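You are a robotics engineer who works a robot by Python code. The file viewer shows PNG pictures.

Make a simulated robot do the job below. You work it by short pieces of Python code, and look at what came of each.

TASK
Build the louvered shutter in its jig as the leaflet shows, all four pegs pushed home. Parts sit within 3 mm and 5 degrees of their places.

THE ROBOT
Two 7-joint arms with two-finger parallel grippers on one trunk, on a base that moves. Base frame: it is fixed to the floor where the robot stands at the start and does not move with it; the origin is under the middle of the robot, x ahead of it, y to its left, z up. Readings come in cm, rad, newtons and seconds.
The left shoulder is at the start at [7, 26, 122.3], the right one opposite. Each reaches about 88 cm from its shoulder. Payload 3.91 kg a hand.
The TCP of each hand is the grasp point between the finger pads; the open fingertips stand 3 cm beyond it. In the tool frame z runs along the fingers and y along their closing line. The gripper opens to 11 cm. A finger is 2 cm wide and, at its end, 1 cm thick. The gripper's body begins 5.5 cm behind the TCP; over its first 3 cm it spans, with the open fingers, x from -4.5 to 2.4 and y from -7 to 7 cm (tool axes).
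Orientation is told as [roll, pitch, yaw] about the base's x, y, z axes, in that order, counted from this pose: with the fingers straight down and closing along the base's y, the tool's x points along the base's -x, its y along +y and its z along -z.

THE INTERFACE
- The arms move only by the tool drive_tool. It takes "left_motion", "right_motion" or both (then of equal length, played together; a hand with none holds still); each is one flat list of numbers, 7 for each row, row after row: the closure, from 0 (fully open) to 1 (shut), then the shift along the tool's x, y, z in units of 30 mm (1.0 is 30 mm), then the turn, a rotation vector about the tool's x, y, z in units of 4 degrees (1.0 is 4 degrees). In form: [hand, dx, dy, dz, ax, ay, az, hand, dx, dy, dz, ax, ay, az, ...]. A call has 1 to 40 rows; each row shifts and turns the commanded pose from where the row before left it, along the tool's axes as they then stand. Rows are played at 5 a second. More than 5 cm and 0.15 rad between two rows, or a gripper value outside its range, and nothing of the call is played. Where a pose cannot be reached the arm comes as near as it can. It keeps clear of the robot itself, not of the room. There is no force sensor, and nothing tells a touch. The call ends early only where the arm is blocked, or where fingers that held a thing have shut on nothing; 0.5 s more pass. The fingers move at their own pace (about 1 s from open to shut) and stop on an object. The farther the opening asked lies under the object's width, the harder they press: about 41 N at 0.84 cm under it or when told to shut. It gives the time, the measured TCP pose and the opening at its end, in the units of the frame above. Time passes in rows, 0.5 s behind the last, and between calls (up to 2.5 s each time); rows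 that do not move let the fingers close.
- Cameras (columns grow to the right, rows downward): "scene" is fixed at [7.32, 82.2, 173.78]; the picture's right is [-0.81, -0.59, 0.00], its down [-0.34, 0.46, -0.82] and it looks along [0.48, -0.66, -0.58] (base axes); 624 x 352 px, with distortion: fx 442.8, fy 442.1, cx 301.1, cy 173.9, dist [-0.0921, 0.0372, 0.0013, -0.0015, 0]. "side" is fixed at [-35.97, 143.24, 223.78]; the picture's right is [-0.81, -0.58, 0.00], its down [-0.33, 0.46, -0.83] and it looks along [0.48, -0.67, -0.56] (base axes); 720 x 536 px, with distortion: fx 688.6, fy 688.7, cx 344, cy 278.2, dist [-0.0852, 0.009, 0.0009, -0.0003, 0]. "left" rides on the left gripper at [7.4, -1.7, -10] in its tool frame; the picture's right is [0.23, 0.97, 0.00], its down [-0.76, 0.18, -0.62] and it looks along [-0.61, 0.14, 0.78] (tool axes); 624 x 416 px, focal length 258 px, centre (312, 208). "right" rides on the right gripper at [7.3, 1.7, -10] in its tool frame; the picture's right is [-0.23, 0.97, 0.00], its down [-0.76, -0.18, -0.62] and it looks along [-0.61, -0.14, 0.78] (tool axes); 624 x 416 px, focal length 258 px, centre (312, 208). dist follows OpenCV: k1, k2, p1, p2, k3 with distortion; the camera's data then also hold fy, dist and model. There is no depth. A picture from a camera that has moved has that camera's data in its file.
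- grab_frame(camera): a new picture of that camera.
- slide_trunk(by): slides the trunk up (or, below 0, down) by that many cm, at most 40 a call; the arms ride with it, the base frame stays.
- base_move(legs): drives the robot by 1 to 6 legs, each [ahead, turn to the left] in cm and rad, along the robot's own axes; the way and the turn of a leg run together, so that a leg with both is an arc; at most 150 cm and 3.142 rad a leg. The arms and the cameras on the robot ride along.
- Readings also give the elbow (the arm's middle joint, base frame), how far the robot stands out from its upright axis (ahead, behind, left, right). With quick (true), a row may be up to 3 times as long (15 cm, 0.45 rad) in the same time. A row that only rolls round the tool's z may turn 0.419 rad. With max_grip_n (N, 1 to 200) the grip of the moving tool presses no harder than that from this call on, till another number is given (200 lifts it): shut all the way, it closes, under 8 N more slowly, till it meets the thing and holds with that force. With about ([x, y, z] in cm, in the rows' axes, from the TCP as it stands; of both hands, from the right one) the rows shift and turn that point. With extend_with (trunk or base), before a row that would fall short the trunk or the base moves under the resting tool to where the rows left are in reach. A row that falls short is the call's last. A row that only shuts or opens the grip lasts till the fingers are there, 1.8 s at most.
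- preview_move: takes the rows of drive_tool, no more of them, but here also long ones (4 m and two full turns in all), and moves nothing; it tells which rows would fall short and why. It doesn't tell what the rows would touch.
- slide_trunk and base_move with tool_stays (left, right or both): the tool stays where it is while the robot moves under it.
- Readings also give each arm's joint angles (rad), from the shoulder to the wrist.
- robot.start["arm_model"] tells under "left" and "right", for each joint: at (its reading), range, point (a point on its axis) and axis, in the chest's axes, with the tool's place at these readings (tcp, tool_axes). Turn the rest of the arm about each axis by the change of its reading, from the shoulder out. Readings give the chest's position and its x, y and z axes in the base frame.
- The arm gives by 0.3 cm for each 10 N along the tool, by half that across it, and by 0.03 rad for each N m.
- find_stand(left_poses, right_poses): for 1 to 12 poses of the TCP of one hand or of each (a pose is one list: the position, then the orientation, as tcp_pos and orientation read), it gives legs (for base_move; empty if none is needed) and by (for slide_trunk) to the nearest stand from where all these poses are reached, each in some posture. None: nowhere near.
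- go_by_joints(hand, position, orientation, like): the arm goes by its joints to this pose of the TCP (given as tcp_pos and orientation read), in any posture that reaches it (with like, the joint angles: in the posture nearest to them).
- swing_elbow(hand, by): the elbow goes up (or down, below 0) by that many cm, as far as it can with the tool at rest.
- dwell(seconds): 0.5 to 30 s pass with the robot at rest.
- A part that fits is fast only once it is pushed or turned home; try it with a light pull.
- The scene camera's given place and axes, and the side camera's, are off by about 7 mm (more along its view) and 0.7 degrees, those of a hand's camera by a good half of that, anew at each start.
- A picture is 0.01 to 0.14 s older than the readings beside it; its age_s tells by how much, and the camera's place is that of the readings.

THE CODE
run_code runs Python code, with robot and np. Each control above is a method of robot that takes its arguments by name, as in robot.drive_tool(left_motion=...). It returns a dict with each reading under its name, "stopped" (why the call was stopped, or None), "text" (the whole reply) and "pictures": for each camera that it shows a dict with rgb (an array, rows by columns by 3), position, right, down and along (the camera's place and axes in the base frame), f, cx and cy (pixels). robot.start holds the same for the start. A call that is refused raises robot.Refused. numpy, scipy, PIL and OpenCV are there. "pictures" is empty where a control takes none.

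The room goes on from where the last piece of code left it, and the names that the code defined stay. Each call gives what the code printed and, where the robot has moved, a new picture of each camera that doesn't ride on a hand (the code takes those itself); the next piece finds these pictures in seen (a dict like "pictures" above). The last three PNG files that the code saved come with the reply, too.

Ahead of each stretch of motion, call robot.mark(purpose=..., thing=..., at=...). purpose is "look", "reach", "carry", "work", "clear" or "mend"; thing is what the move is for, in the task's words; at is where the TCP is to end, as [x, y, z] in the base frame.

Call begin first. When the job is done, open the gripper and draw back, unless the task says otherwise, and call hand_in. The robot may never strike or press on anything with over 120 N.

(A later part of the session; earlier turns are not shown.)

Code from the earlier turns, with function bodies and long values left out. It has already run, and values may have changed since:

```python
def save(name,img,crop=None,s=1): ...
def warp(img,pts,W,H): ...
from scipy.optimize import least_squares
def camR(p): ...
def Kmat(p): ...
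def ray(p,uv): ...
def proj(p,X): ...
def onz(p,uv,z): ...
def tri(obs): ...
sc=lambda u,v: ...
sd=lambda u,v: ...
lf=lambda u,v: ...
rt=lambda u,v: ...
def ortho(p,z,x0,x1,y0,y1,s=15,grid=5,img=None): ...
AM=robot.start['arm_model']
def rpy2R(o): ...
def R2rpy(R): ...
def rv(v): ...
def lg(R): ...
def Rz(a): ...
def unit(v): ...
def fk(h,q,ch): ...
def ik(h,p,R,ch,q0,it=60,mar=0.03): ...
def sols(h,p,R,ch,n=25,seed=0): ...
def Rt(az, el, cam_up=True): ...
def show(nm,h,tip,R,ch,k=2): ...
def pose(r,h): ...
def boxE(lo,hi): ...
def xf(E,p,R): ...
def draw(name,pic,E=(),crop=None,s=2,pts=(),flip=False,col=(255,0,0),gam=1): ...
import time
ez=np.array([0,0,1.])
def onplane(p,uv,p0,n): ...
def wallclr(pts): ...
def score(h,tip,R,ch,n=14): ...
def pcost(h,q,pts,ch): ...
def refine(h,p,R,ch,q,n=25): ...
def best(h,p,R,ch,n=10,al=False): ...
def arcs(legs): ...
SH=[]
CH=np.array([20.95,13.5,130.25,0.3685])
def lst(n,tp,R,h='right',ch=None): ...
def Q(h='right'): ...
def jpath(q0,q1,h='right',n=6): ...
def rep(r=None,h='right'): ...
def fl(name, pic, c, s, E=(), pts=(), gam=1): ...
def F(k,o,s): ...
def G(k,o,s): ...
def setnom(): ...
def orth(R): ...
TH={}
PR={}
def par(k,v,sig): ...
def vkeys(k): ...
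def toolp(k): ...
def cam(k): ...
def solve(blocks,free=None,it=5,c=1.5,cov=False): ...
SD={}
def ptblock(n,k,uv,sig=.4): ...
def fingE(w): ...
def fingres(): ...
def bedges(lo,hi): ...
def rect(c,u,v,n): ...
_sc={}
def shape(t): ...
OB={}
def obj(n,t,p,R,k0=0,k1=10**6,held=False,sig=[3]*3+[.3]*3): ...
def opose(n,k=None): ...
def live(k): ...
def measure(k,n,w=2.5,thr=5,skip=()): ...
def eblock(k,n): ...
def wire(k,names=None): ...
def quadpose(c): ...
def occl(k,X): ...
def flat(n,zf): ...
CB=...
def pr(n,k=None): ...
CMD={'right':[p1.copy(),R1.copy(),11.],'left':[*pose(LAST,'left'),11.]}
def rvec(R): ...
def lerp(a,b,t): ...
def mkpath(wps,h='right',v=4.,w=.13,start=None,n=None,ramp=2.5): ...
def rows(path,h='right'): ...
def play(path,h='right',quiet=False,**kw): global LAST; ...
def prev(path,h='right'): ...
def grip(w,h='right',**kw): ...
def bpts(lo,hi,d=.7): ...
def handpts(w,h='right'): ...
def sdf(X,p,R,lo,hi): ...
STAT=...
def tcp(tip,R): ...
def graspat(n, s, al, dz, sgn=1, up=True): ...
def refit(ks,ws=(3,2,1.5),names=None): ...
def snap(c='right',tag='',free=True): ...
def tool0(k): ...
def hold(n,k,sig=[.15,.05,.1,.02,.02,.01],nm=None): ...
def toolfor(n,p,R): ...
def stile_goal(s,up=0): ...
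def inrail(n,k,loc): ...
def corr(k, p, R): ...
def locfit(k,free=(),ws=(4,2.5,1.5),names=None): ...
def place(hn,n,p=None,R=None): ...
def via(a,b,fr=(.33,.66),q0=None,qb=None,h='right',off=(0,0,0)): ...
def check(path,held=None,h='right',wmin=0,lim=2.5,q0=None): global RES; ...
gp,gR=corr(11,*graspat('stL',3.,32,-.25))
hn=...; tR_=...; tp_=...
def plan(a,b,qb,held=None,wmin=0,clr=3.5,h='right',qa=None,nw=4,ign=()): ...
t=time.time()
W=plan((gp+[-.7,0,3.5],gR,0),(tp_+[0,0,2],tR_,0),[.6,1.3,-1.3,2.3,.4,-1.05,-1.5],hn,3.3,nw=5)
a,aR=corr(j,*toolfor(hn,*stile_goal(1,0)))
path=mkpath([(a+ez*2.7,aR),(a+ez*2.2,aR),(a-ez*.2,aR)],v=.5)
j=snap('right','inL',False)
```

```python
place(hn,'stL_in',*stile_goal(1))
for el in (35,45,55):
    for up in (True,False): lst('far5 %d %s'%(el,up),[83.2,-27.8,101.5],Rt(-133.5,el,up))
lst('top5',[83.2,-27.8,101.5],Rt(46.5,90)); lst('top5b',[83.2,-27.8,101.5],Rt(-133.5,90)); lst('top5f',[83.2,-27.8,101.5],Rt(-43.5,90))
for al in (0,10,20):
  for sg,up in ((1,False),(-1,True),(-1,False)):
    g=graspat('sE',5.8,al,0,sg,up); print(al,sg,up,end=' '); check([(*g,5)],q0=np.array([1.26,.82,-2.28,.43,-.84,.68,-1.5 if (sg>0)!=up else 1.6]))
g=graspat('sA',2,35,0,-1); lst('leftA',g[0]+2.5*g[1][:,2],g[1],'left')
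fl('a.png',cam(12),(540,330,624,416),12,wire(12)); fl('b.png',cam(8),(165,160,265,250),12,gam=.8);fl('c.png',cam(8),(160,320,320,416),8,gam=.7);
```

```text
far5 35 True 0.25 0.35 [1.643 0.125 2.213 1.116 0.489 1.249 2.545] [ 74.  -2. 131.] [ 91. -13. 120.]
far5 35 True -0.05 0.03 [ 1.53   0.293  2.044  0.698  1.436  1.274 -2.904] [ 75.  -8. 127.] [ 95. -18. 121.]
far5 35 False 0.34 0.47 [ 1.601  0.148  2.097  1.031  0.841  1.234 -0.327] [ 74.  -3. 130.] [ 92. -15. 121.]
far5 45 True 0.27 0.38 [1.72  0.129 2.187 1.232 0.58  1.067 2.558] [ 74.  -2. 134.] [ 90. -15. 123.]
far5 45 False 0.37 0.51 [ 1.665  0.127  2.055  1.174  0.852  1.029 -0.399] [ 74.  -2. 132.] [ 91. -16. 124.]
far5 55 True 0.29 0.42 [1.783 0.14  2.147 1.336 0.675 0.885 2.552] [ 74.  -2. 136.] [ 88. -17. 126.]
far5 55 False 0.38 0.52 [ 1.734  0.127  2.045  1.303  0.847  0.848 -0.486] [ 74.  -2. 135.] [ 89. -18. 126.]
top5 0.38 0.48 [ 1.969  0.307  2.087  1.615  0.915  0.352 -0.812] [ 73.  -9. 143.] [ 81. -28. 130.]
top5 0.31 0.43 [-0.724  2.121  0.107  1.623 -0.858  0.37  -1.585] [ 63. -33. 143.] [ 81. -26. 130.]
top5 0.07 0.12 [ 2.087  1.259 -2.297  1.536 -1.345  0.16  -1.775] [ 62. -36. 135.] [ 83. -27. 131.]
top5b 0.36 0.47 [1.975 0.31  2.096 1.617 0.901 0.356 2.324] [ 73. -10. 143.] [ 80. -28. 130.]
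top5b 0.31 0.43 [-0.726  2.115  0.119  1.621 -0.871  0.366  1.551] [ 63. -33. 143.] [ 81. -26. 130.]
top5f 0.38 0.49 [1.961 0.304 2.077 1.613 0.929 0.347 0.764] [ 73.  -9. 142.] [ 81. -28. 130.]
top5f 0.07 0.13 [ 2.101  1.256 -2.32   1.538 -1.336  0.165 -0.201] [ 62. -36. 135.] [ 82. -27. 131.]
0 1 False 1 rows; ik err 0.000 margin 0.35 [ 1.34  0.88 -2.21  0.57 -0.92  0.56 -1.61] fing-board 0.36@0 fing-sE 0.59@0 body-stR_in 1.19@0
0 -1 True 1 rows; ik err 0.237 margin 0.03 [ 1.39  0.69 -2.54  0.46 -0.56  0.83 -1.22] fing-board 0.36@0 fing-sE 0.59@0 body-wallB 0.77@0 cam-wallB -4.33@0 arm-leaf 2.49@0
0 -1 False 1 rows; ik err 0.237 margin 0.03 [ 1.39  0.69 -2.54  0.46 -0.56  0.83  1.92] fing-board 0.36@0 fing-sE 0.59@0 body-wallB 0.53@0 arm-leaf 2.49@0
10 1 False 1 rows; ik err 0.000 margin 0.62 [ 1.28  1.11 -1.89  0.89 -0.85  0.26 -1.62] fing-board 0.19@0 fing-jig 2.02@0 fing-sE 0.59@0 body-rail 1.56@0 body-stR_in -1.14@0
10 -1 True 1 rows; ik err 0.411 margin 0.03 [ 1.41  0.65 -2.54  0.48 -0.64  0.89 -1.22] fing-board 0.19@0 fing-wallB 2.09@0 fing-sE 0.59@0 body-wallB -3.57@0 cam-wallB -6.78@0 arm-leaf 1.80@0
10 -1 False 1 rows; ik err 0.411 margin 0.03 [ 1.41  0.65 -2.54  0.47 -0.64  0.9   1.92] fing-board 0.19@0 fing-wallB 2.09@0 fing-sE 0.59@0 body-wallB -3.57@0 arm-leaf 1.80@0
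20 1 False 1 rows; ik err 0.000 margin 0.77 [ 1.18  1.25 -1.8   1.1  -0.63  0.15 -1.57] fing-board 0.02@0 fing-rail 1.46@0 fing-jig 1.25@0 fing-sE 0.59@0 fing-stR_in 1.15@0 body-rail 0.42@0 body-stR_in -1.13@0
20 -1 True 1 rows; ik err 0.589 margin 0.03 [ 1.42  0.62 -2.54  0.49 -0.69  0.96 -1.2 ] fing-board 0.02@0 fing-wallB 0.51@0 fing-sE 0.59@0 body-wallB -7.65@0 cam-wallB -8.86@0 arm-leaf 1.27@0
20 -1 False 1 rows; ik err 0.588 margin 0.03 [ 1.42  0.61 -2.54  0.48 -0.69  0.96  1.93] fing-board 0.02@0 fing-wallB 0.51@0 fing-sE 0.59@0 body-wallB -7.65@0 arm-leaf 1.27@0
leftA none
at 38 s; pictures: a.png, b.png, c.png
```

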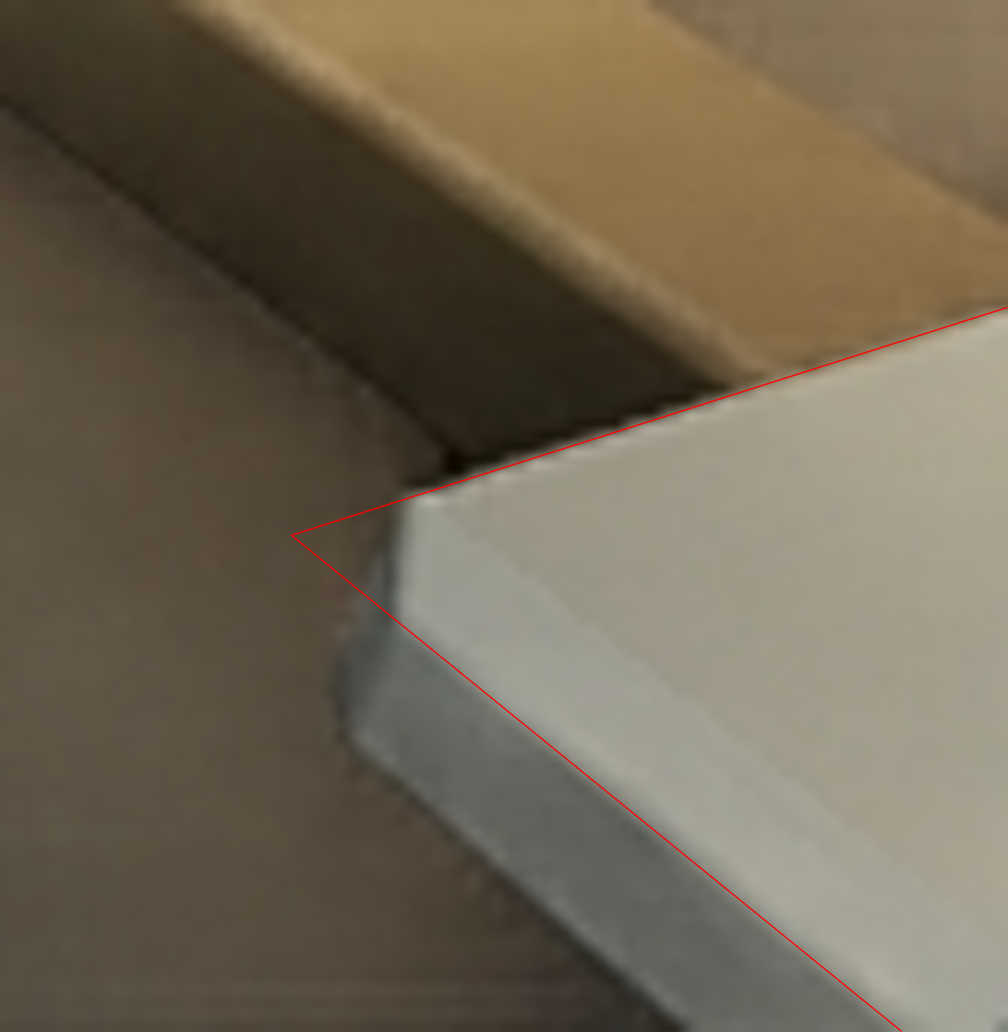

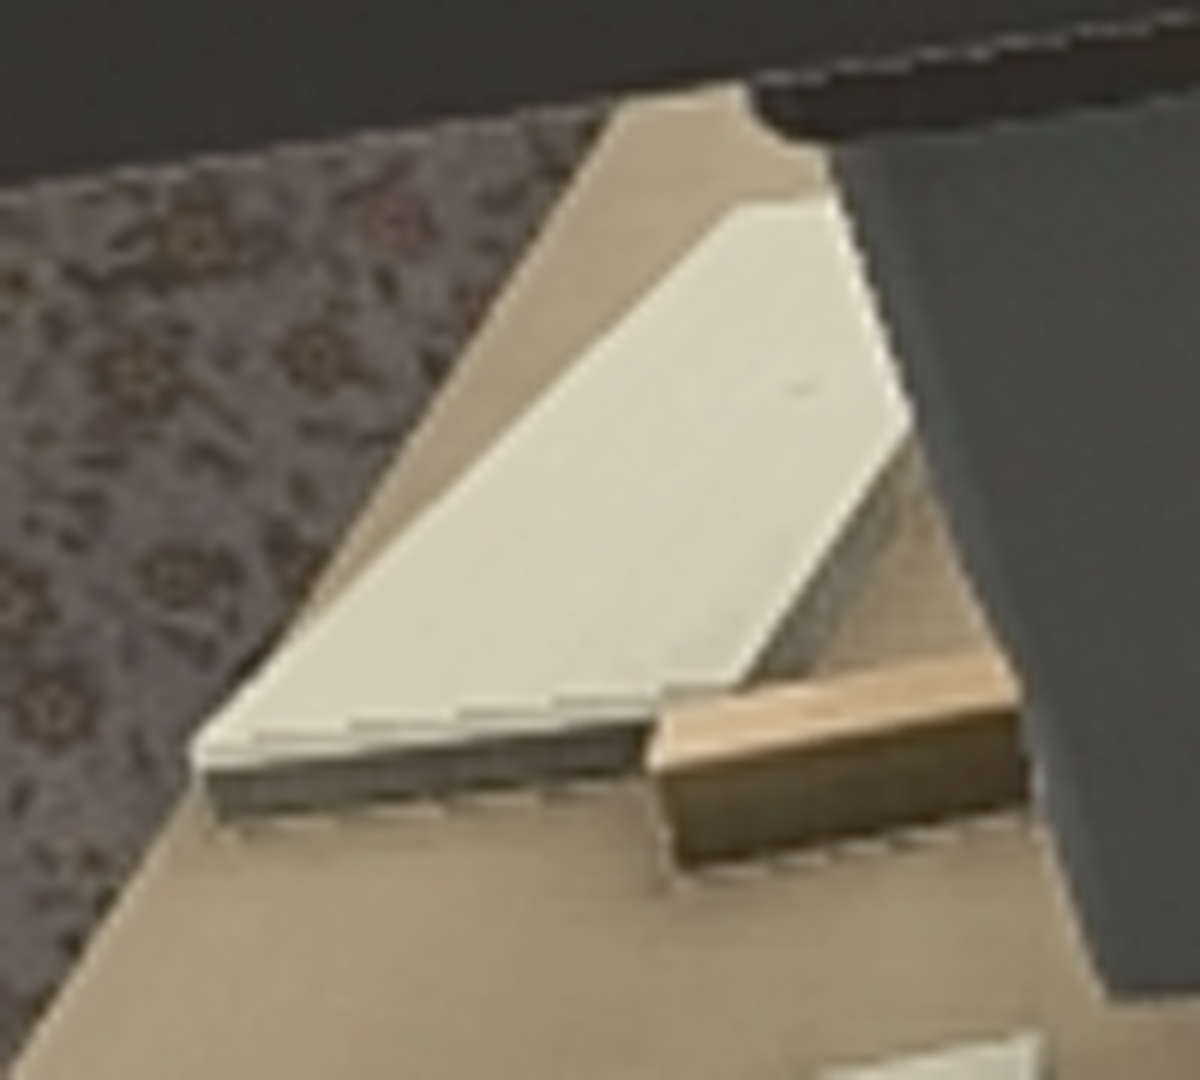

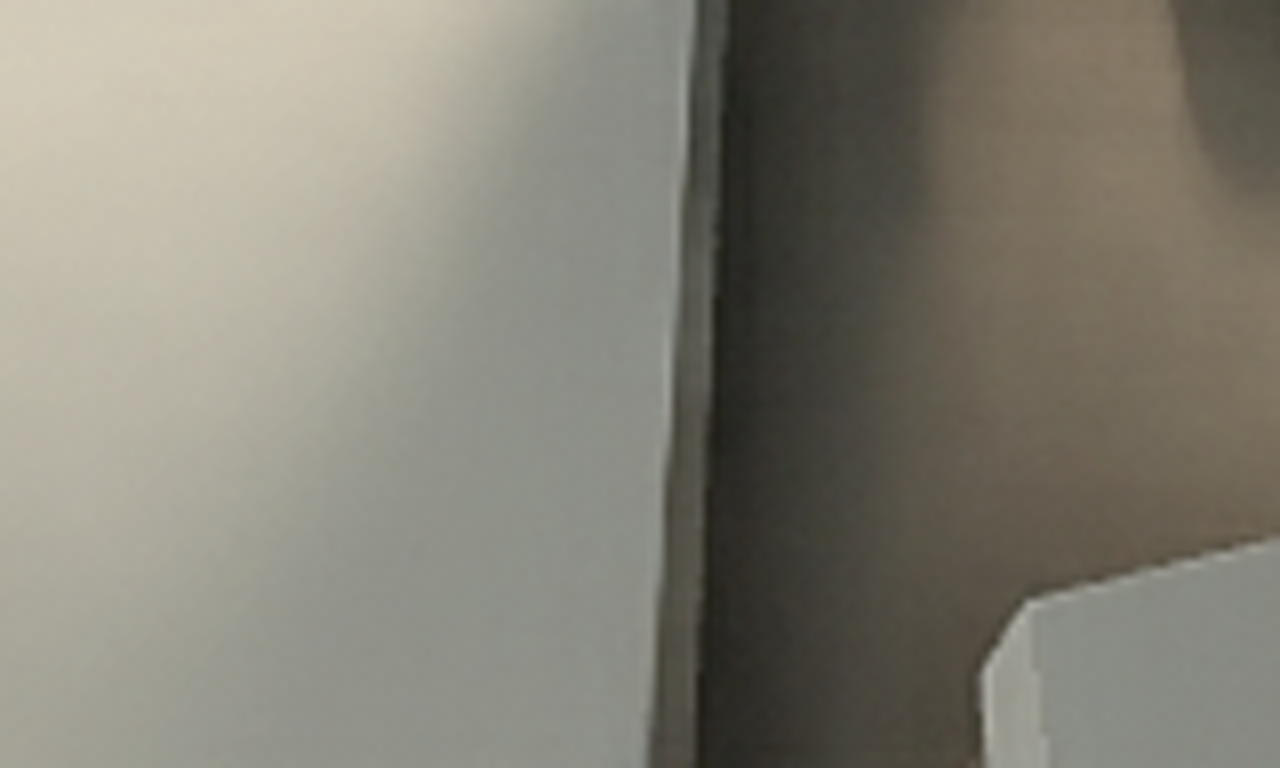

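```python
_shape=shape
def shape(t):
    if t!='slat': return _shape(t)
    d=TH['d_slat']; key=('s2',d.tobytes())
    if key in _sc: return _sc[key]
    L,W,T=d/2; c,e=.2,.14; E=[]
    for s in(1,-1):
        for y in(1,-1): E.append(([-L+c,y*W,s*T],[L-c,y*W,s*T],[0,0,s],[0,y,0]))
        for x in(1,-1):
            cn=unit([x*e,0,s*c]); E.append(([x*(L-c),-W,s*T],[x*(L-c),W,s*T],[0,0,s],cn)); E.append(([x*L,-W+e,s*(T-e)],[x*L,W-e,s*(T-e)],cn,[x,0,0]))
    _sc[key]=(np.array(E,float),[(-d/2,d/2)]); return _sc[key]
_measure=measure
def measure(k,n,w=2.5,thr=5,skip=()):
    if OB[n]['t']=='slat':
        C=cam(k); p,R=opose(n,k); skip=list(skip)
        for i,(a,b,n1,n2) in enumerate(shape('slat')[0]):
            v=C['position']-p-R@(a+b)/2; D=np.linalg.norm(v); c1=v@R@n1/D;c2=v@R@n2/D; m=i%6
            if m<2: ok=c1>.1 or (c2*.6*C['f']/D>4.5)
            elif m in(2,4): ok=c1>.1 and c2<.1
            else: ok=c1>.1 and (v@R[:,2])*a[2]>0
            if not ok: skip.append(i)
    return _measure(k,n,w,thr,skip)
par('d_slat',[14.05,3.8,.6],[.1,.05,.05])
for n in 'ABCDE': TH['s'+n][2]-=.1
CB[5]=flat('sB',lambda:TH['d_slat'][2]/2);CB[6]=flat('sE',lambda:TH['d_slat'][2]/2)
refit(range(2,len(SH)),(2,1.5,1.5))
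for k in TH:
    if k[:2] in('he','d_','zb','fi'): print(k,TH[k],SD[k])
for n in live(len(SH)-1): pr(n)
def slot_goal(i,hn,up=0,dn=0):
    # pose of the held slat in slot i (1 = left), the hand on the near side
    p,R=opose('rail'); R=Rz(np.arctan2(R[1,0],R[0,0])); nn=R@[np.cos(np.radians(40)),np.sin(np.radians(40)),0]
    hp,hR=opose(hn); sx=np.sign(hR[:,0]@([0,0,3]-hp)); x=ez*sx; z=nn*OB[hn].setdefault('sz',np.sign(hR[2,2]))
    return p+R[:,1]*(3-i)*3.3+ez*(5.5+up)+nn*dn,np.array([x,np.cross(z,x),z]).T
def slatgrasp(n,s,al,sgn=1,up=True,gap=.13):
    g=graspat(n,s,al,0,sgn,up); low=min((g[0]+g[1]@[x,0,3])[2] for x in(1,-1))
    return graspat(n,s,al,(TH['zb'][0]+gap-low),sgn,up)
for s_,al in((2,30),(3,30),(3,25),(4,25),(2,25)):
    print(s_,al,end=' '); check([(*slatgrasp('sA',s_,al),5.)],q0=np.array([1.14,.93,-1.7,1.6,-.7,.07,.87]),lim=3.5)
```

```text
(0.272, 6364)
he_left [-0.024  0.43   0.115 -0.007 -0.003 -0.003] [0.099 0.08  0.091 0.001 0.002 0.001]
he_right [-0.24   0.313  0.331 -0.002  0.004 -0.007] [0.026 0.015 0.039 0.001 0.001 0.001]
he_scene [ 0.499 -0.2   -0.545 -0.011 -0.001  0.008] [0.419 0.339 0.537 0.003 0.004 0.002]
he_side [-0.092 -0.094  0.    -0.005  0.002  0.001] [0.727 0.577 0.713 0.003 0.004 0.003]
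fing [0.961 5.54  2.869] [0.014 0.022 0.044]
d_slat [14.108  3.805  0.592] [0.02  0.007 0.041]
d_stile [10.941  3.343  2.353  2.3    2.415  1.164] [0.021 0.008 0.008 0.001 0.007 0.01 ]
d_rail [ 3.551 25.934  3.334 10.496  1.177  2.4    3.298 -0.872  4.009  0.963] [0.008 0.023 0.016 0.013 0.013 0.017 0.004 0.002 0.009 0.005]
d_jig [ 6.714 28.677  4.051] [0.013 0.026 0.014]
zb [83.538] [0.046]
d_blk [14.563  2.786  3.566] [0.023 0.016 0.016]
sA [78.49 11.51 84.33] ypr [-82.59   3.91   0.68] sd [0.04 0.04 0.06] [0.58 0.44 0.22]
sB [59.28 -7.68 83.82] ypr [-93.18  -0.     0.  ] sd [0.03 0.03 0.04] [0.06 0.05 0.14]
sC [ 62.4  -27.32  84.33] ypr [-83.7   -4.03   0.6 ] sd [0.03 0.03 0.04] [0.32 0.14 0.09]
rail [ 82.47 -21.29  89.9 ] ypr [ 6.49 -0.01  0.  ] sd [0.03 0.02 0.03] [0.04 0.05 0.05]
jig [ 82.45 -21.31  87.66] ypr [ 6.42  0.01 -0.04] sd [0.03 0.02 0.04] [0.04 0.05 0.05]
sD [ 72.84 -31.13  84.22] ypr [-173.4    -3.65    0.96] sd [0.03 0.03 0.04] [0.34 0.11 0.08]
sE [ 97.34 -31.45  83.83] ypr [-161.08    0.03   -0.01] sd [0.04 0.03 0.05] [0.06 0.05 0.1 ]
top [79.54 30.34 83.58] ypr [ 96.49  -0.02 179.98] sd [0.04 0.03 0.04] [0.04 0.06 0.07]
blk [76.73  0.16 87.1 ] ypr [ 6.44 -0.    0.  ] sd [0.03 0.02 0.04] [0.06 0.05 0.11]
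stR_in [ 83.63 -31.66  95.43] ypr [-75.42 -89.83  82.15] sd [0.05 0.09 0.1 ] [0.26 0.36 0.94]
stL_h [-2.78 -0.01  4.38] ypr [   0.41   32.02 -179.86] sd [0.03 0.01 0.04] [0.18 0.07 0.08]
2 30 1 rows; ik err 0.000 margin 0.79 [ 1.15  0.88 -1.67  1.6  -0.68  0.09  0.87] fing-board 0.13@0 fing-leaf 1.85@0 fing-blk 1.87@0 fing-sA 0.60@0 body-leaf 3.20@0 body-blk 1.39@0 body-stL_in 1.10@0 cam-blk 1.93@0 cam-rail 2.07@0 cam-jig 2.12@0 cam-stL_in 2.19@0 arm-stL_in 0.25@0
3 30 1 rows; ik err 0.000 margin 0.79 [ 1.15  0.9  -1.68  1.6  -0.68  0.1   0.86] fing-board 0.13@0 fing-leaf 1.84@0 fing-blk 1.15@0 fing-sA 0.60@0 body-leaf 3.19@0 body-blk 1.37@0 body-stL_in 0.16@0 cam-blk 2.42@0 cam-rail 1.17@0 cam-jig 1.36@0 cam-stL_in 1.19@0 arm-stL_in -0.09@0
3 25 1 rows; ik err 0.000 margin 0.71 [ 1.19  0.86 -1.69  1.62 -0.75  0.03  0.91] fing-board 0.13@0 fing-leaf 1.87@0 fing-blk 1.73@0 fing-sA 0.60@0 body-leaf 3.45@0 body-blk 1.87@0 body-stL_in 2.41@0 cam-blk 2.84@0 cam-rail 2.34@0 cam-jig 2.24@0 cam-stL_in 1.88@0 arm-stL_in 1.71@0
4 25 1 rows; ik err 0.000 margin 0.72 [ 1.19  0.88 -1.69  1.62 -0.75  0.05  0.89] fing-board 0.13@0 fing-leaf 1.86@0 fing-blk 1.23@0 fing-sA 0.60@0 body-leaf 3.43@0 body-blk 1.87@0 body-stL_in 1.63@0 cam-blk 3.33@0 cam-rail 1.50@0 cam-jig 1.57@0 cam-stL_in 0.88@0 arm-stL_in 1.31@0
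2 25 1 rows; ik err 0.000 margin 0.71 [ 1.19  0.84 -1.69  1.62 -0.75  0.02  0.92] fing-board 0.13@0 fing-leaf 1.88@0 fing-blk 2.49@0 fing-sA 0.60@0 body-leaf 3.46@0 body-blk 2.01@0 body-stL_in 3.24@0 cam-blk 2.33@0 cam-rail 3.25@0 cam-jig 3.10@0 cam-stL_in 2.89@0 arm-stL_in 2.20@0
at 38 s; pictures: none, as the robot has not moved
```

```python
gp,gR=slatgrasp('sE',5.2,0,1,False,gap=.06)
c0=(CMD['right'][0],CMD['right'][1],5.2)
W=plan((c0[0]-c0[1][:,2]*4+ez*2.5,c0[1],5.2),(gp+ez*7,gR,5.),[1.34,.88,-2.21,.8,-.92,.56,-1.61],nw=5,clr=3)
for w_ in W: print(w_[0],w_[1][:,2])
path=mkpath(W+[(gp+ez*2.5,gR,5.)],start=c0,w=.145); check(path+mkpath([(gp,gR)],start=path[-1]),lim=3.5); prev(path+[(gp,gR,5.)])
```

```text
[ 75.596 -11.46  104.521] [ 0.842  0.092 -0.532]
[71.941 -7.073 94.351] [ 0.71   0.174 -0.683]
[74.597 -3.203 98.534] [ 0.716  0.384 -0.583]
[ 81.152  -4.984 106.801] [ 0.655  0.571 -0.495]
[ 87.244 -14.    105.085] [ 0.403  0.555 -0.728]
[ 89.984 -21.77  100.583] [ 0.075  0.407 -0.91 ]
[ 92.417 -33.134  93.598] [ 0.  0. -1.]
23 rows; ik err 0.001 margin 0.03 [ 1.25  0.77 -2.15  0.29 -1.02  0.66 -1.76] fing-stL_in 0.89@7 body-stL_in 3.34@8 fing-leaf 2.98@14 body-stR_in 1.83@22 cam-leaf 2.94@15 fing-jig 3.33@22 fing-sE 0.60@22 fing-board 0.10@22 body-rail 2.49@22
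preview: every row is in reach
at 38 s; pictures: scene, side
```

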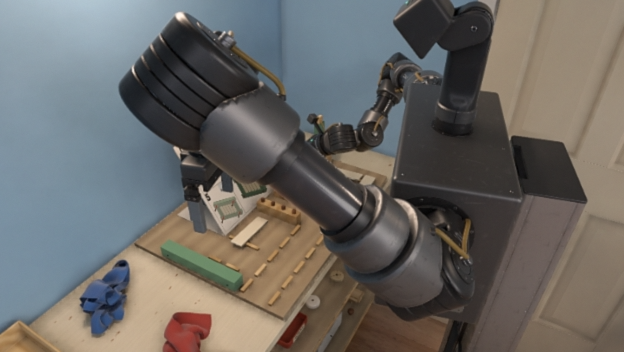

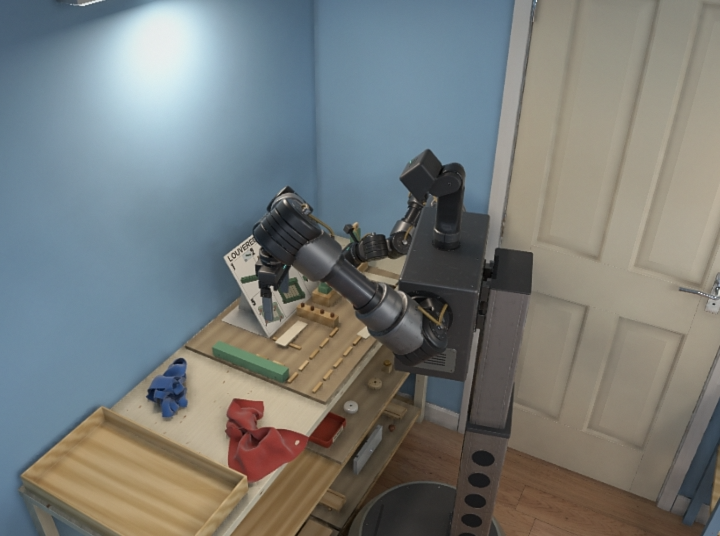

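```python
gp,gR=slatgrasp('sE',5.4,0,1,False,gap=.06)
W=[(c0[0]+[-1,0,9],c0[1],5.2),([86,-24,110],Rt(15,62),5.1),(gp+[1,0,17],Rt(19,86),5.),(gp+[.3,0,7],gR,5.)]
path=mkpath(W+[(gp+ez*2.5,gR,5.)],start=c0,w=.145)
if check(path,lim=3.5)>.8 and prev(path+[(gp,gR,5.)]):
    robot.mark(purpose='clear',thing='stile',at=W[0][0].tolist()); grip(5.2)
    robot.mark(purpose='reach',thing='slat',at=gp.tolist()); play(path)
    j=snap('right','preE'); draw('a.png',cam(j),wire(j),(0,0,624,310),2.3,gam=.8)
```

```text
15 rows; ik err 0.000 margin 0.04 [ 1.42  0.9  -2.25  0.63 -0.95  0.55 -1.59] fing-stL_in 0.90@0 body-stR_in 1.63@14 fing-jig 3.13@14 fing-sE 2.07@14 fing-board 2.60@14
preview: every row is in reach
t 38.5 stopped None [79.05, -11.08, 99.95] [0.011, 1.011, -3.018] w 5.2 q [1.03, 1.312, -2.035, 2.332, 0.946, -1.096, -2.112] elb [58.88, -38.21, 122.51] chest [20.93, 13.41, 130.33]
   err [0.09 0.01 0.05] [ 0.23 -0.01 -0.01]
t 42.2 stopped None [92.11, -33.27, 88.92] [-0.005, -0.002, -2.811] w 4.88 q [1.386, 0.899, -2.168, 0.576, -1.007, 0.527, -1.663] elb [70.06, -25.4, 123.59] chest [21.07, 13.43, 130.28]
   err [-0.12 -0.07 -0.18] [0.21 0.22 0.02]
at 42 s; pictures: scene, side, a.png
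```

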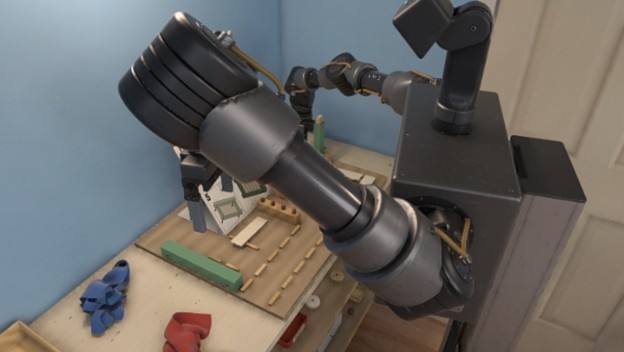

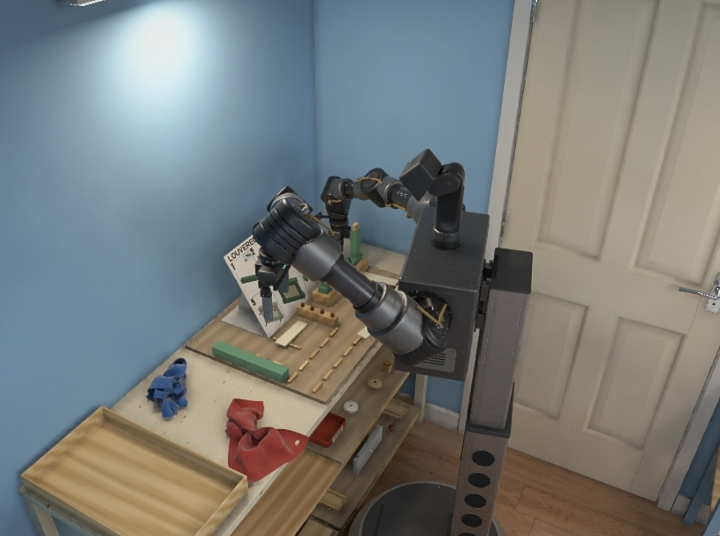

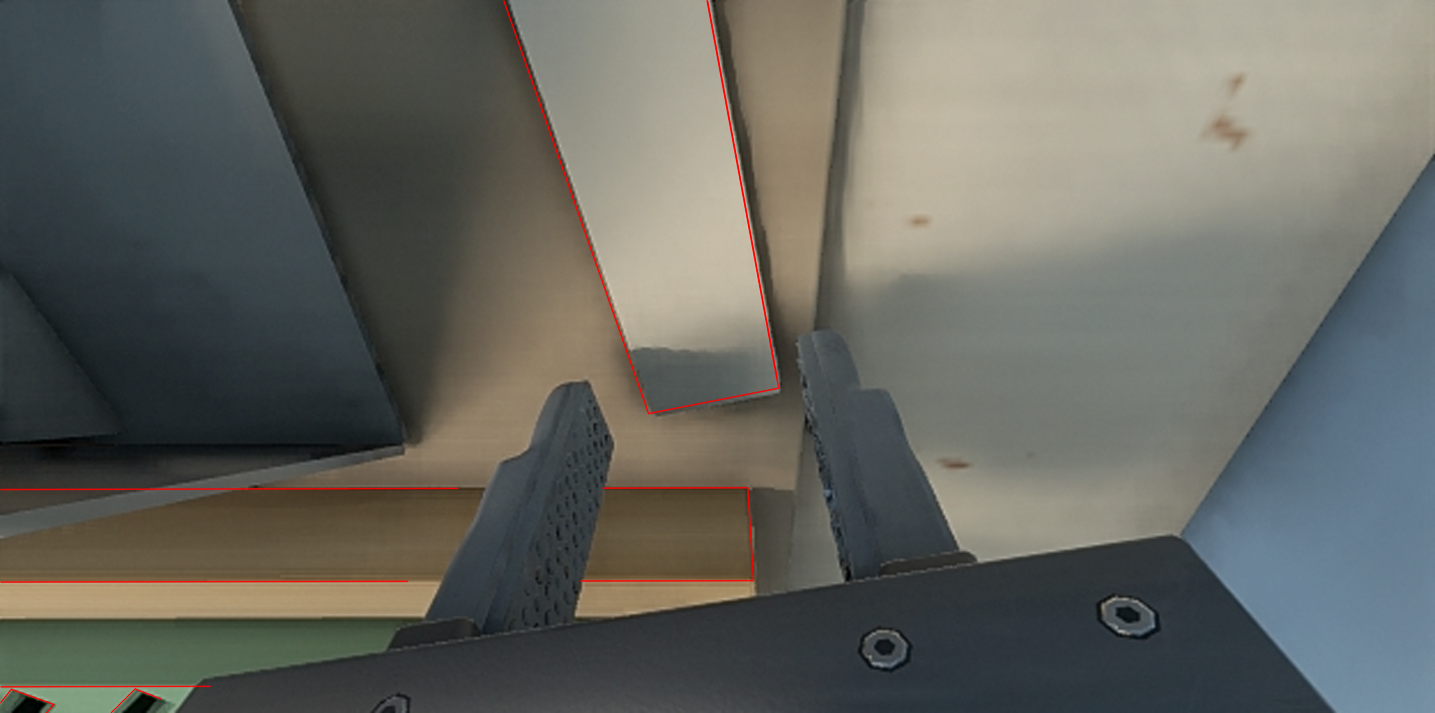

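```python
refit([j],(3,1.5,1.5)); pr('sE'); print(TH['zb'],TH['v%d'%j],TH['d_slat'])
gp,gR=corr(j,*slatgrasp('sE',5.4,0,1,False,gap=.04))
path=mkpath([(gp,gR)],v=1.); play(path); grip(0)
j=snap('right','gripE'); hn=hold('sE',j); locfit(j,[hn]); print(PR[hn][0],TH[hn],SD[hn])
draw('a.png',cam(j),wire(j),(0,0,624,310),2.3,gam=.8);
tp_,tR_=toolfor(hn,*slot_goal(1,hn,2.3)); print(tp_,tR_)
lst('iE',tp_+2.5*tR_[:,2],tR_)
```

```text
(0.275, 6515)
sE [ 97.36 -31.46  83.81] ypr [-161.08    0.03   -0.01] sd [0.03 0.03 0.04] [0.06 0.05 0.09]
[83.529] [-0.021  0.047 -0.005 -0.    -0.    -0.   ] [14.114  3.803  0.59 ]
t 43.5 stopped None [92.16, -33.2, 86.49] [-0.003, -0.002, -2.811] w 4.89 q [1.306, 0.846, -2.199, 0.478, -0.939, 0.602, -1.641] elb [70.24, -24.21, 121.64] chest [21.08, 13.45, 130.28]
   err [-0.12  0.02 -0.15] [0.18 0.22 0.02]
t 44.4 stopped None [92.28, -33.28, 86.52] [-0.003, -0.002, -2.811] w 3.7 q [1.304, 0.838, -2.208, 0.466, -0.935, 0.614, -1.637] elb [70.01, -23.49, 121.37] chest [21.06, 13.45, 130.28]
   err [-0.   -0.06 -0.12] [0.18 0.22 0.02]
fit (0.22, 91) v [-0.002  0.005 -0.034 -0.001 -0.    -0.001]
[5.369 0.    2.834 0.    0.    0.   ] [ 5.37  -0.025  2.793 -0.002  0.    -0.001] [0.15  0.009 0.046 0.019 0.013 0.003]
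[ 79.788 -16.753 103.064] [[ 0.001 -0.728  0.686]
 [-0.     0.686  0.728]
 [-1.    -0.001  0.   ]]
iE 0.50 0.63 [-0.522  0.79   0.474  1.862 -0.382  0.406  0.813] [ 37. -38. 107.] [ 60. -34. 105.]
at 44 s; pictures: scene, side, a.png
```

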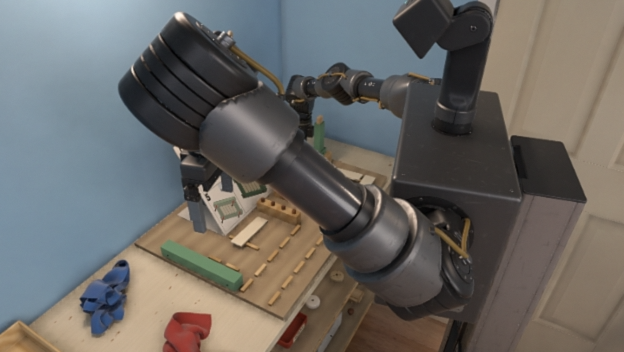

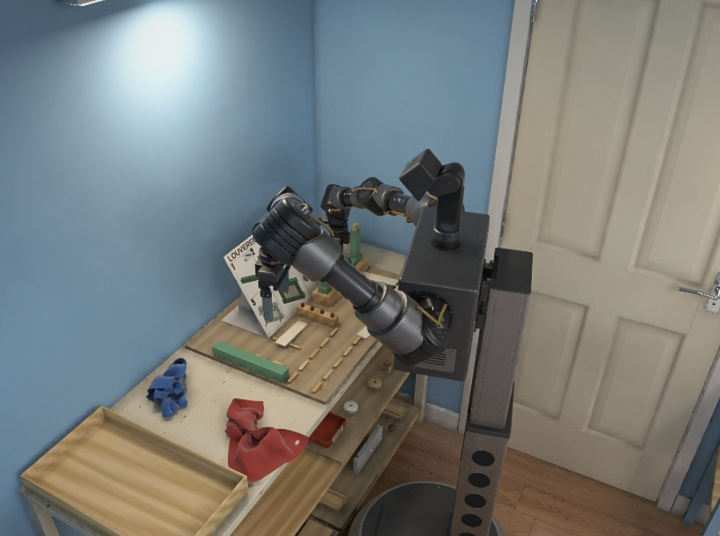

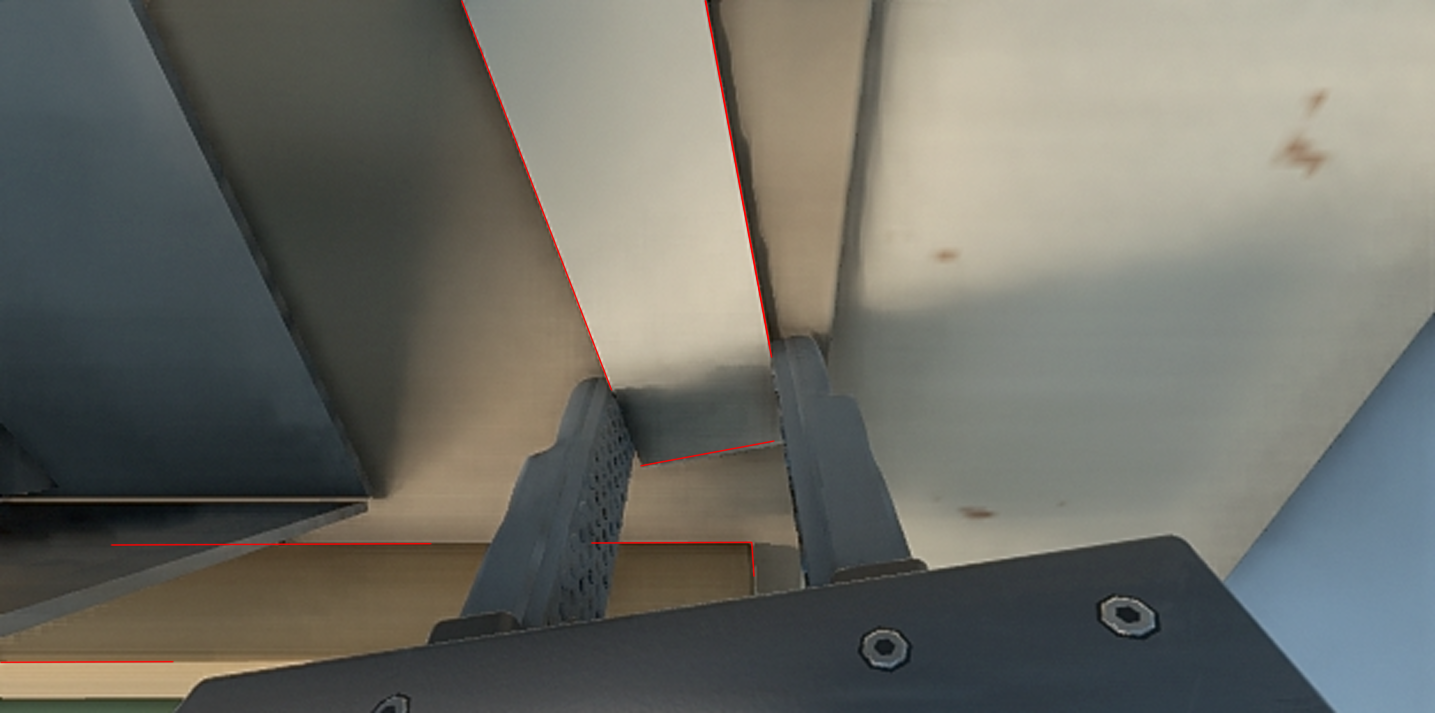

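```python
a=(gp+[0,0,19],gR@rv([0,np.radians(8),0]),0); print(a[1][:,2])
qa=Q()
for p_ in mkpath([a]): qa=ik('right',p_[0],p_[1],CH,qa)[0]
W=plan(a,(tp_+[0,0,3],tR_,0),[.3,1.3,-1.3,1.85,.9,.4,1.2],hn,3.8,nw=4,clr=3.5,qa=qa)
for w_ in W: print(w_[0],w_[1][:,2],w_[1][:,0])
path=mkpath([(gp+[.5,0,8],gR)]+W+[(tp_,tR_)],w=.14); check(path,hn,wmin=3.8,lim=3.5); prev(path)
```

```text
[ 0.133  0.044 -0.99 ]
[ 92.284 -33.223 105.637] [ 0.133  0.044 -0.99 ] [0.937 0.321 0.14 ]
[ 92.294 -27.788 107.398] [ 0.372  0.463 -0.805] [ 0.922 -0.282  0.264]
[ 90.831 -21.255 111.901] [ 0.584  0.705 -0.403] [ 0.736 -0.669 -0.102]
[ 86.857 -18.052 114.742] [ 0.712  0.702 -0.02 ] [ 0.545 -0.57  -0.615]
[ 82.531 -17.693 110.879] [0.752 0.655 0.07 ] [ 0.311 -0.26  -0.914]
[ 79.788 -16.753 106.064] [0.686 0.728 0.   ] [ 0.001 -0.    -1.   ]
30 rows; ik err 0.000 margin 0.12 [ 1.2   1.44 -2.45  1.8   1.17  0.25  1.3 ] fing-board 1.29@0 fing-jig 3.38@0 body-stR_in 1.74@0 held-board 1.20@0 held-jig 2.99@29 cam-stR_in 2.20@21 held-stL_in 0.60@29 fing-stL_in 1.11@29 held-rail 0.74@29
preview: every row is in reach
at 44 s; pictures: scene, side
```

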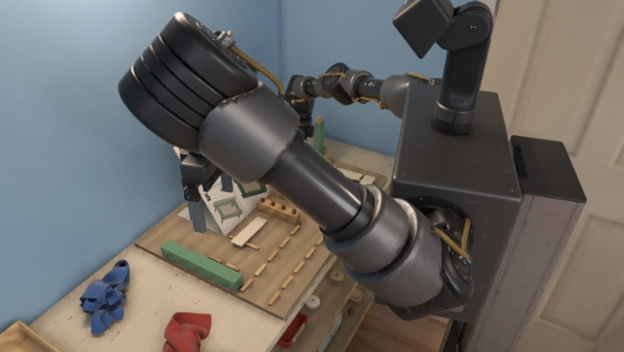

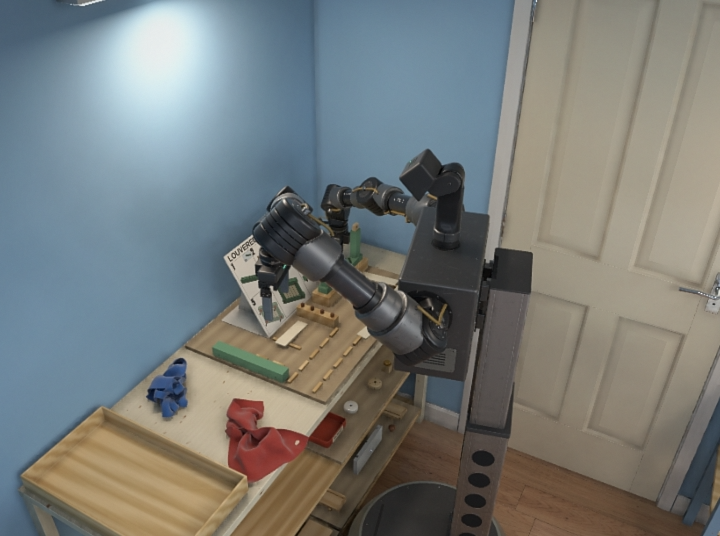

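```python
W[-1]=(tp_+[0,-.8,3],tR_,0); W[-2]=(W[-2][0]+[0,0,1],W[-2][1],0); W[-3]=(W[-3][0]+[-.5,.5,.5],W[-3][1],0)
path=mkpath([(gp+[.5,0,8],gR)]+W+[(tp_,tR_)],w=.14,ramp=3.5)
if check(path,hn,wmin=3.8,lim=3.5)>.5 and prev(path):
    robot.mark(purpose='carry',thing='slat',at=(tp_-ez*2.3).tolist()); play(path)
    j=snap('right','hoverE')
    draw('a.png',cam(j),wire(j),(0,0,624,310),2.3,gam=.8)
    r=robot.grab_frame(camera='side'); save('b.png',r['pictures']['side']['rgb'],(270,170,430,340),6)
```

```text
30 rows; ik err 0.000 margin 0.09 [ 1.22  1.44 -2.47  1.8   1.18  0.24  1.3 ] fing-board 1.10@0 fing-jig 3.36@0 body-rail 3.38@0 body-stR_in 1.72@0 held-board 1.01@0 held-jig 2.99@29 cam-stR_in 3.00@20 held-stL_in 0.60@29 fing-stL_in 1.11@29 held-rail 0.74@29
preview: every row is in reach
t 50.9 stopped None [79.81, -16.81, 102.96] [1.241, -1.571, -0.427] w 3.7 q [0.93, 1.47, -2.135, 1.801, 1.11, 0.271, 1.286] elb [54.18, -41.47, 124.99] chest [21.06, 13.44, 130.3]
   err [ 0.02 -0.06 -0.1 ] [ 0.01  0.03 -0.04]
at 51 s; pictures: scene, side, a.png, b.png
```

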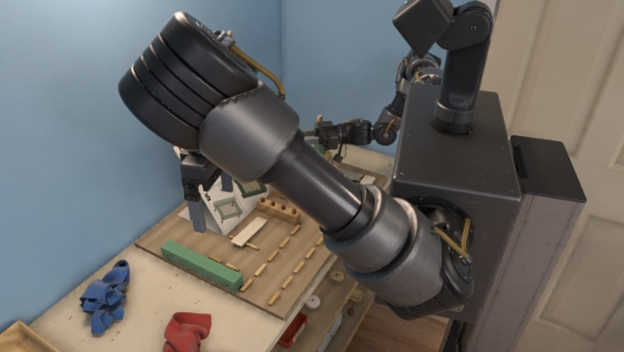

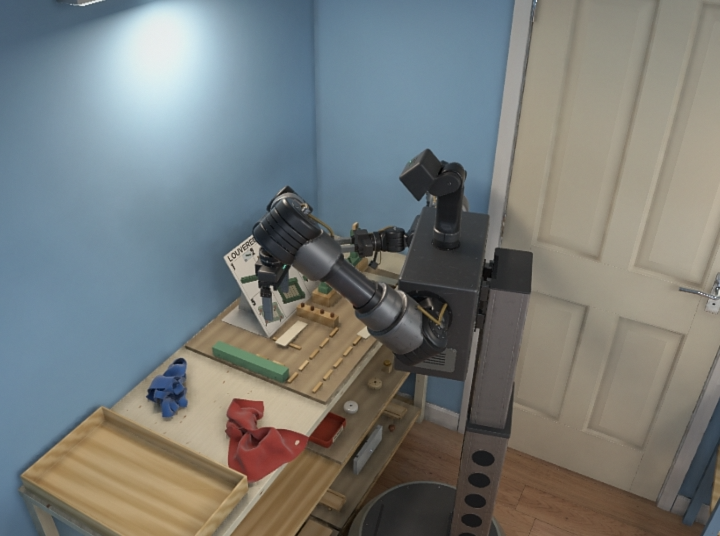

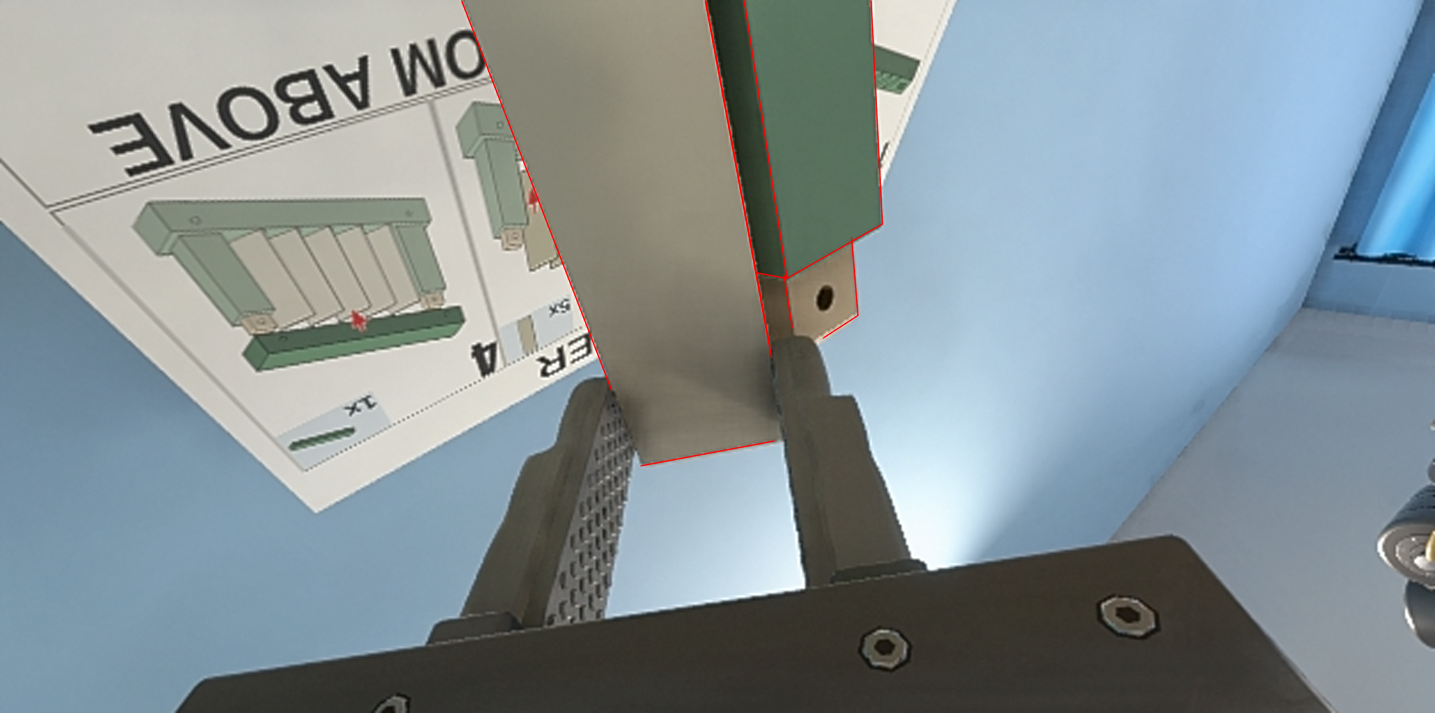

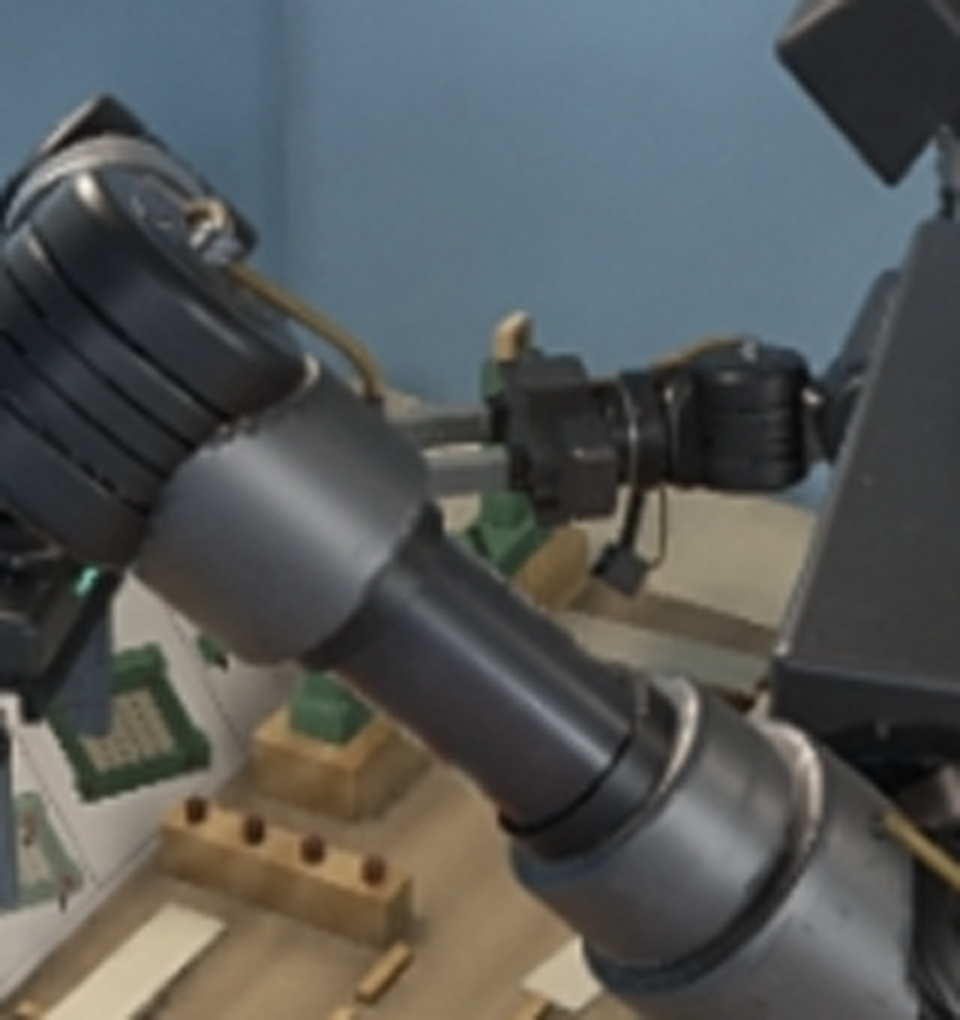

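```python
def inslot(n,k,i):
    X,Rr=inrail(n,k,[[-7,0,0],[7,0,0]]); X=X[np.argsort(X[:,2])]-[0,(3-i)*3.3,0]; M=Rz(np.radians(-50)); y=M.T@Rr[:,1]
    print(n,'foot u,n,z',(X[0]@M).round(2),'head',(X[1]@M).round(2),'yaw %.1f'%np.degrees(np.arctan(y[1]/y[0]))); return X@M
PR[hn][1][3:]=[.004,.006,.01]
locfit(j,[hn],(2.5,1.5,1.5)); print(TH[hn]); X=inslot(hn,j,1)
def insert(k,i,hn,end=0.):
    a,aR=corr(k,*toolfor(hn,*slot_goal(i,hn,0)))
    path=mkpath([(a+ez*1.9,aR),(a+ez*1.5,aR),(a+ez*end,aR)],v=.4); check(path,wmin=3.8,lim=1.2)
    robot.mark(purpose='work',thing='slat',at=(a+ez*end).tolist()); play(path)
if np.abs(X[0,:2]).max()<.3:
    insert(j,1,hn,0.)
    j=snap('right','inE',False); locfit(j); inslot(hn,j,1); draw('a.png',cam(j),wire(j),(0,0,624,310),2.3,gam=.8)
```

```text
fit (0.465, 147) v [-0.    -0.02  -0.037  0.001  0.001 -0.   ]
[ 5.372 -0.014  2.765 -0.     0.     0.   ]
sE_h foot u,n,z [ 0.07 -0.06  0.73] head [ 0.08 -0.05 14.73] yaw 0.1
8 rows; ik err 0.000 margin 0.28 [ 0.88  1.41 -2.15  1.74  1.18  0.26  1.3 ] fing-stL_in 0.30@7
t 53.0 stopped None [79.74, -16.71, 100.94] [-2.497, -1.569, -2.97] w 3.7 q [0.871, 1.407, -2.14, 1.731, 1.185, 0.262, 1.304] elb [55.41, -40.58, 123.34] chest [20.89, 13.56, 130.35]
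   err [-0.03 -0.05  0.11] [0.02 0.01 0.16]
fit (0.384, 94) v [ 0.014  0.005 -0.033  0.     0.001 -0.   ]
sE_h foot u,n,z [-0.03  0.06 -1.4 ] head [-0.05  0.05 12.6 ] yaw 0.2
at 53 s; pictures: scene, side, a.png
```

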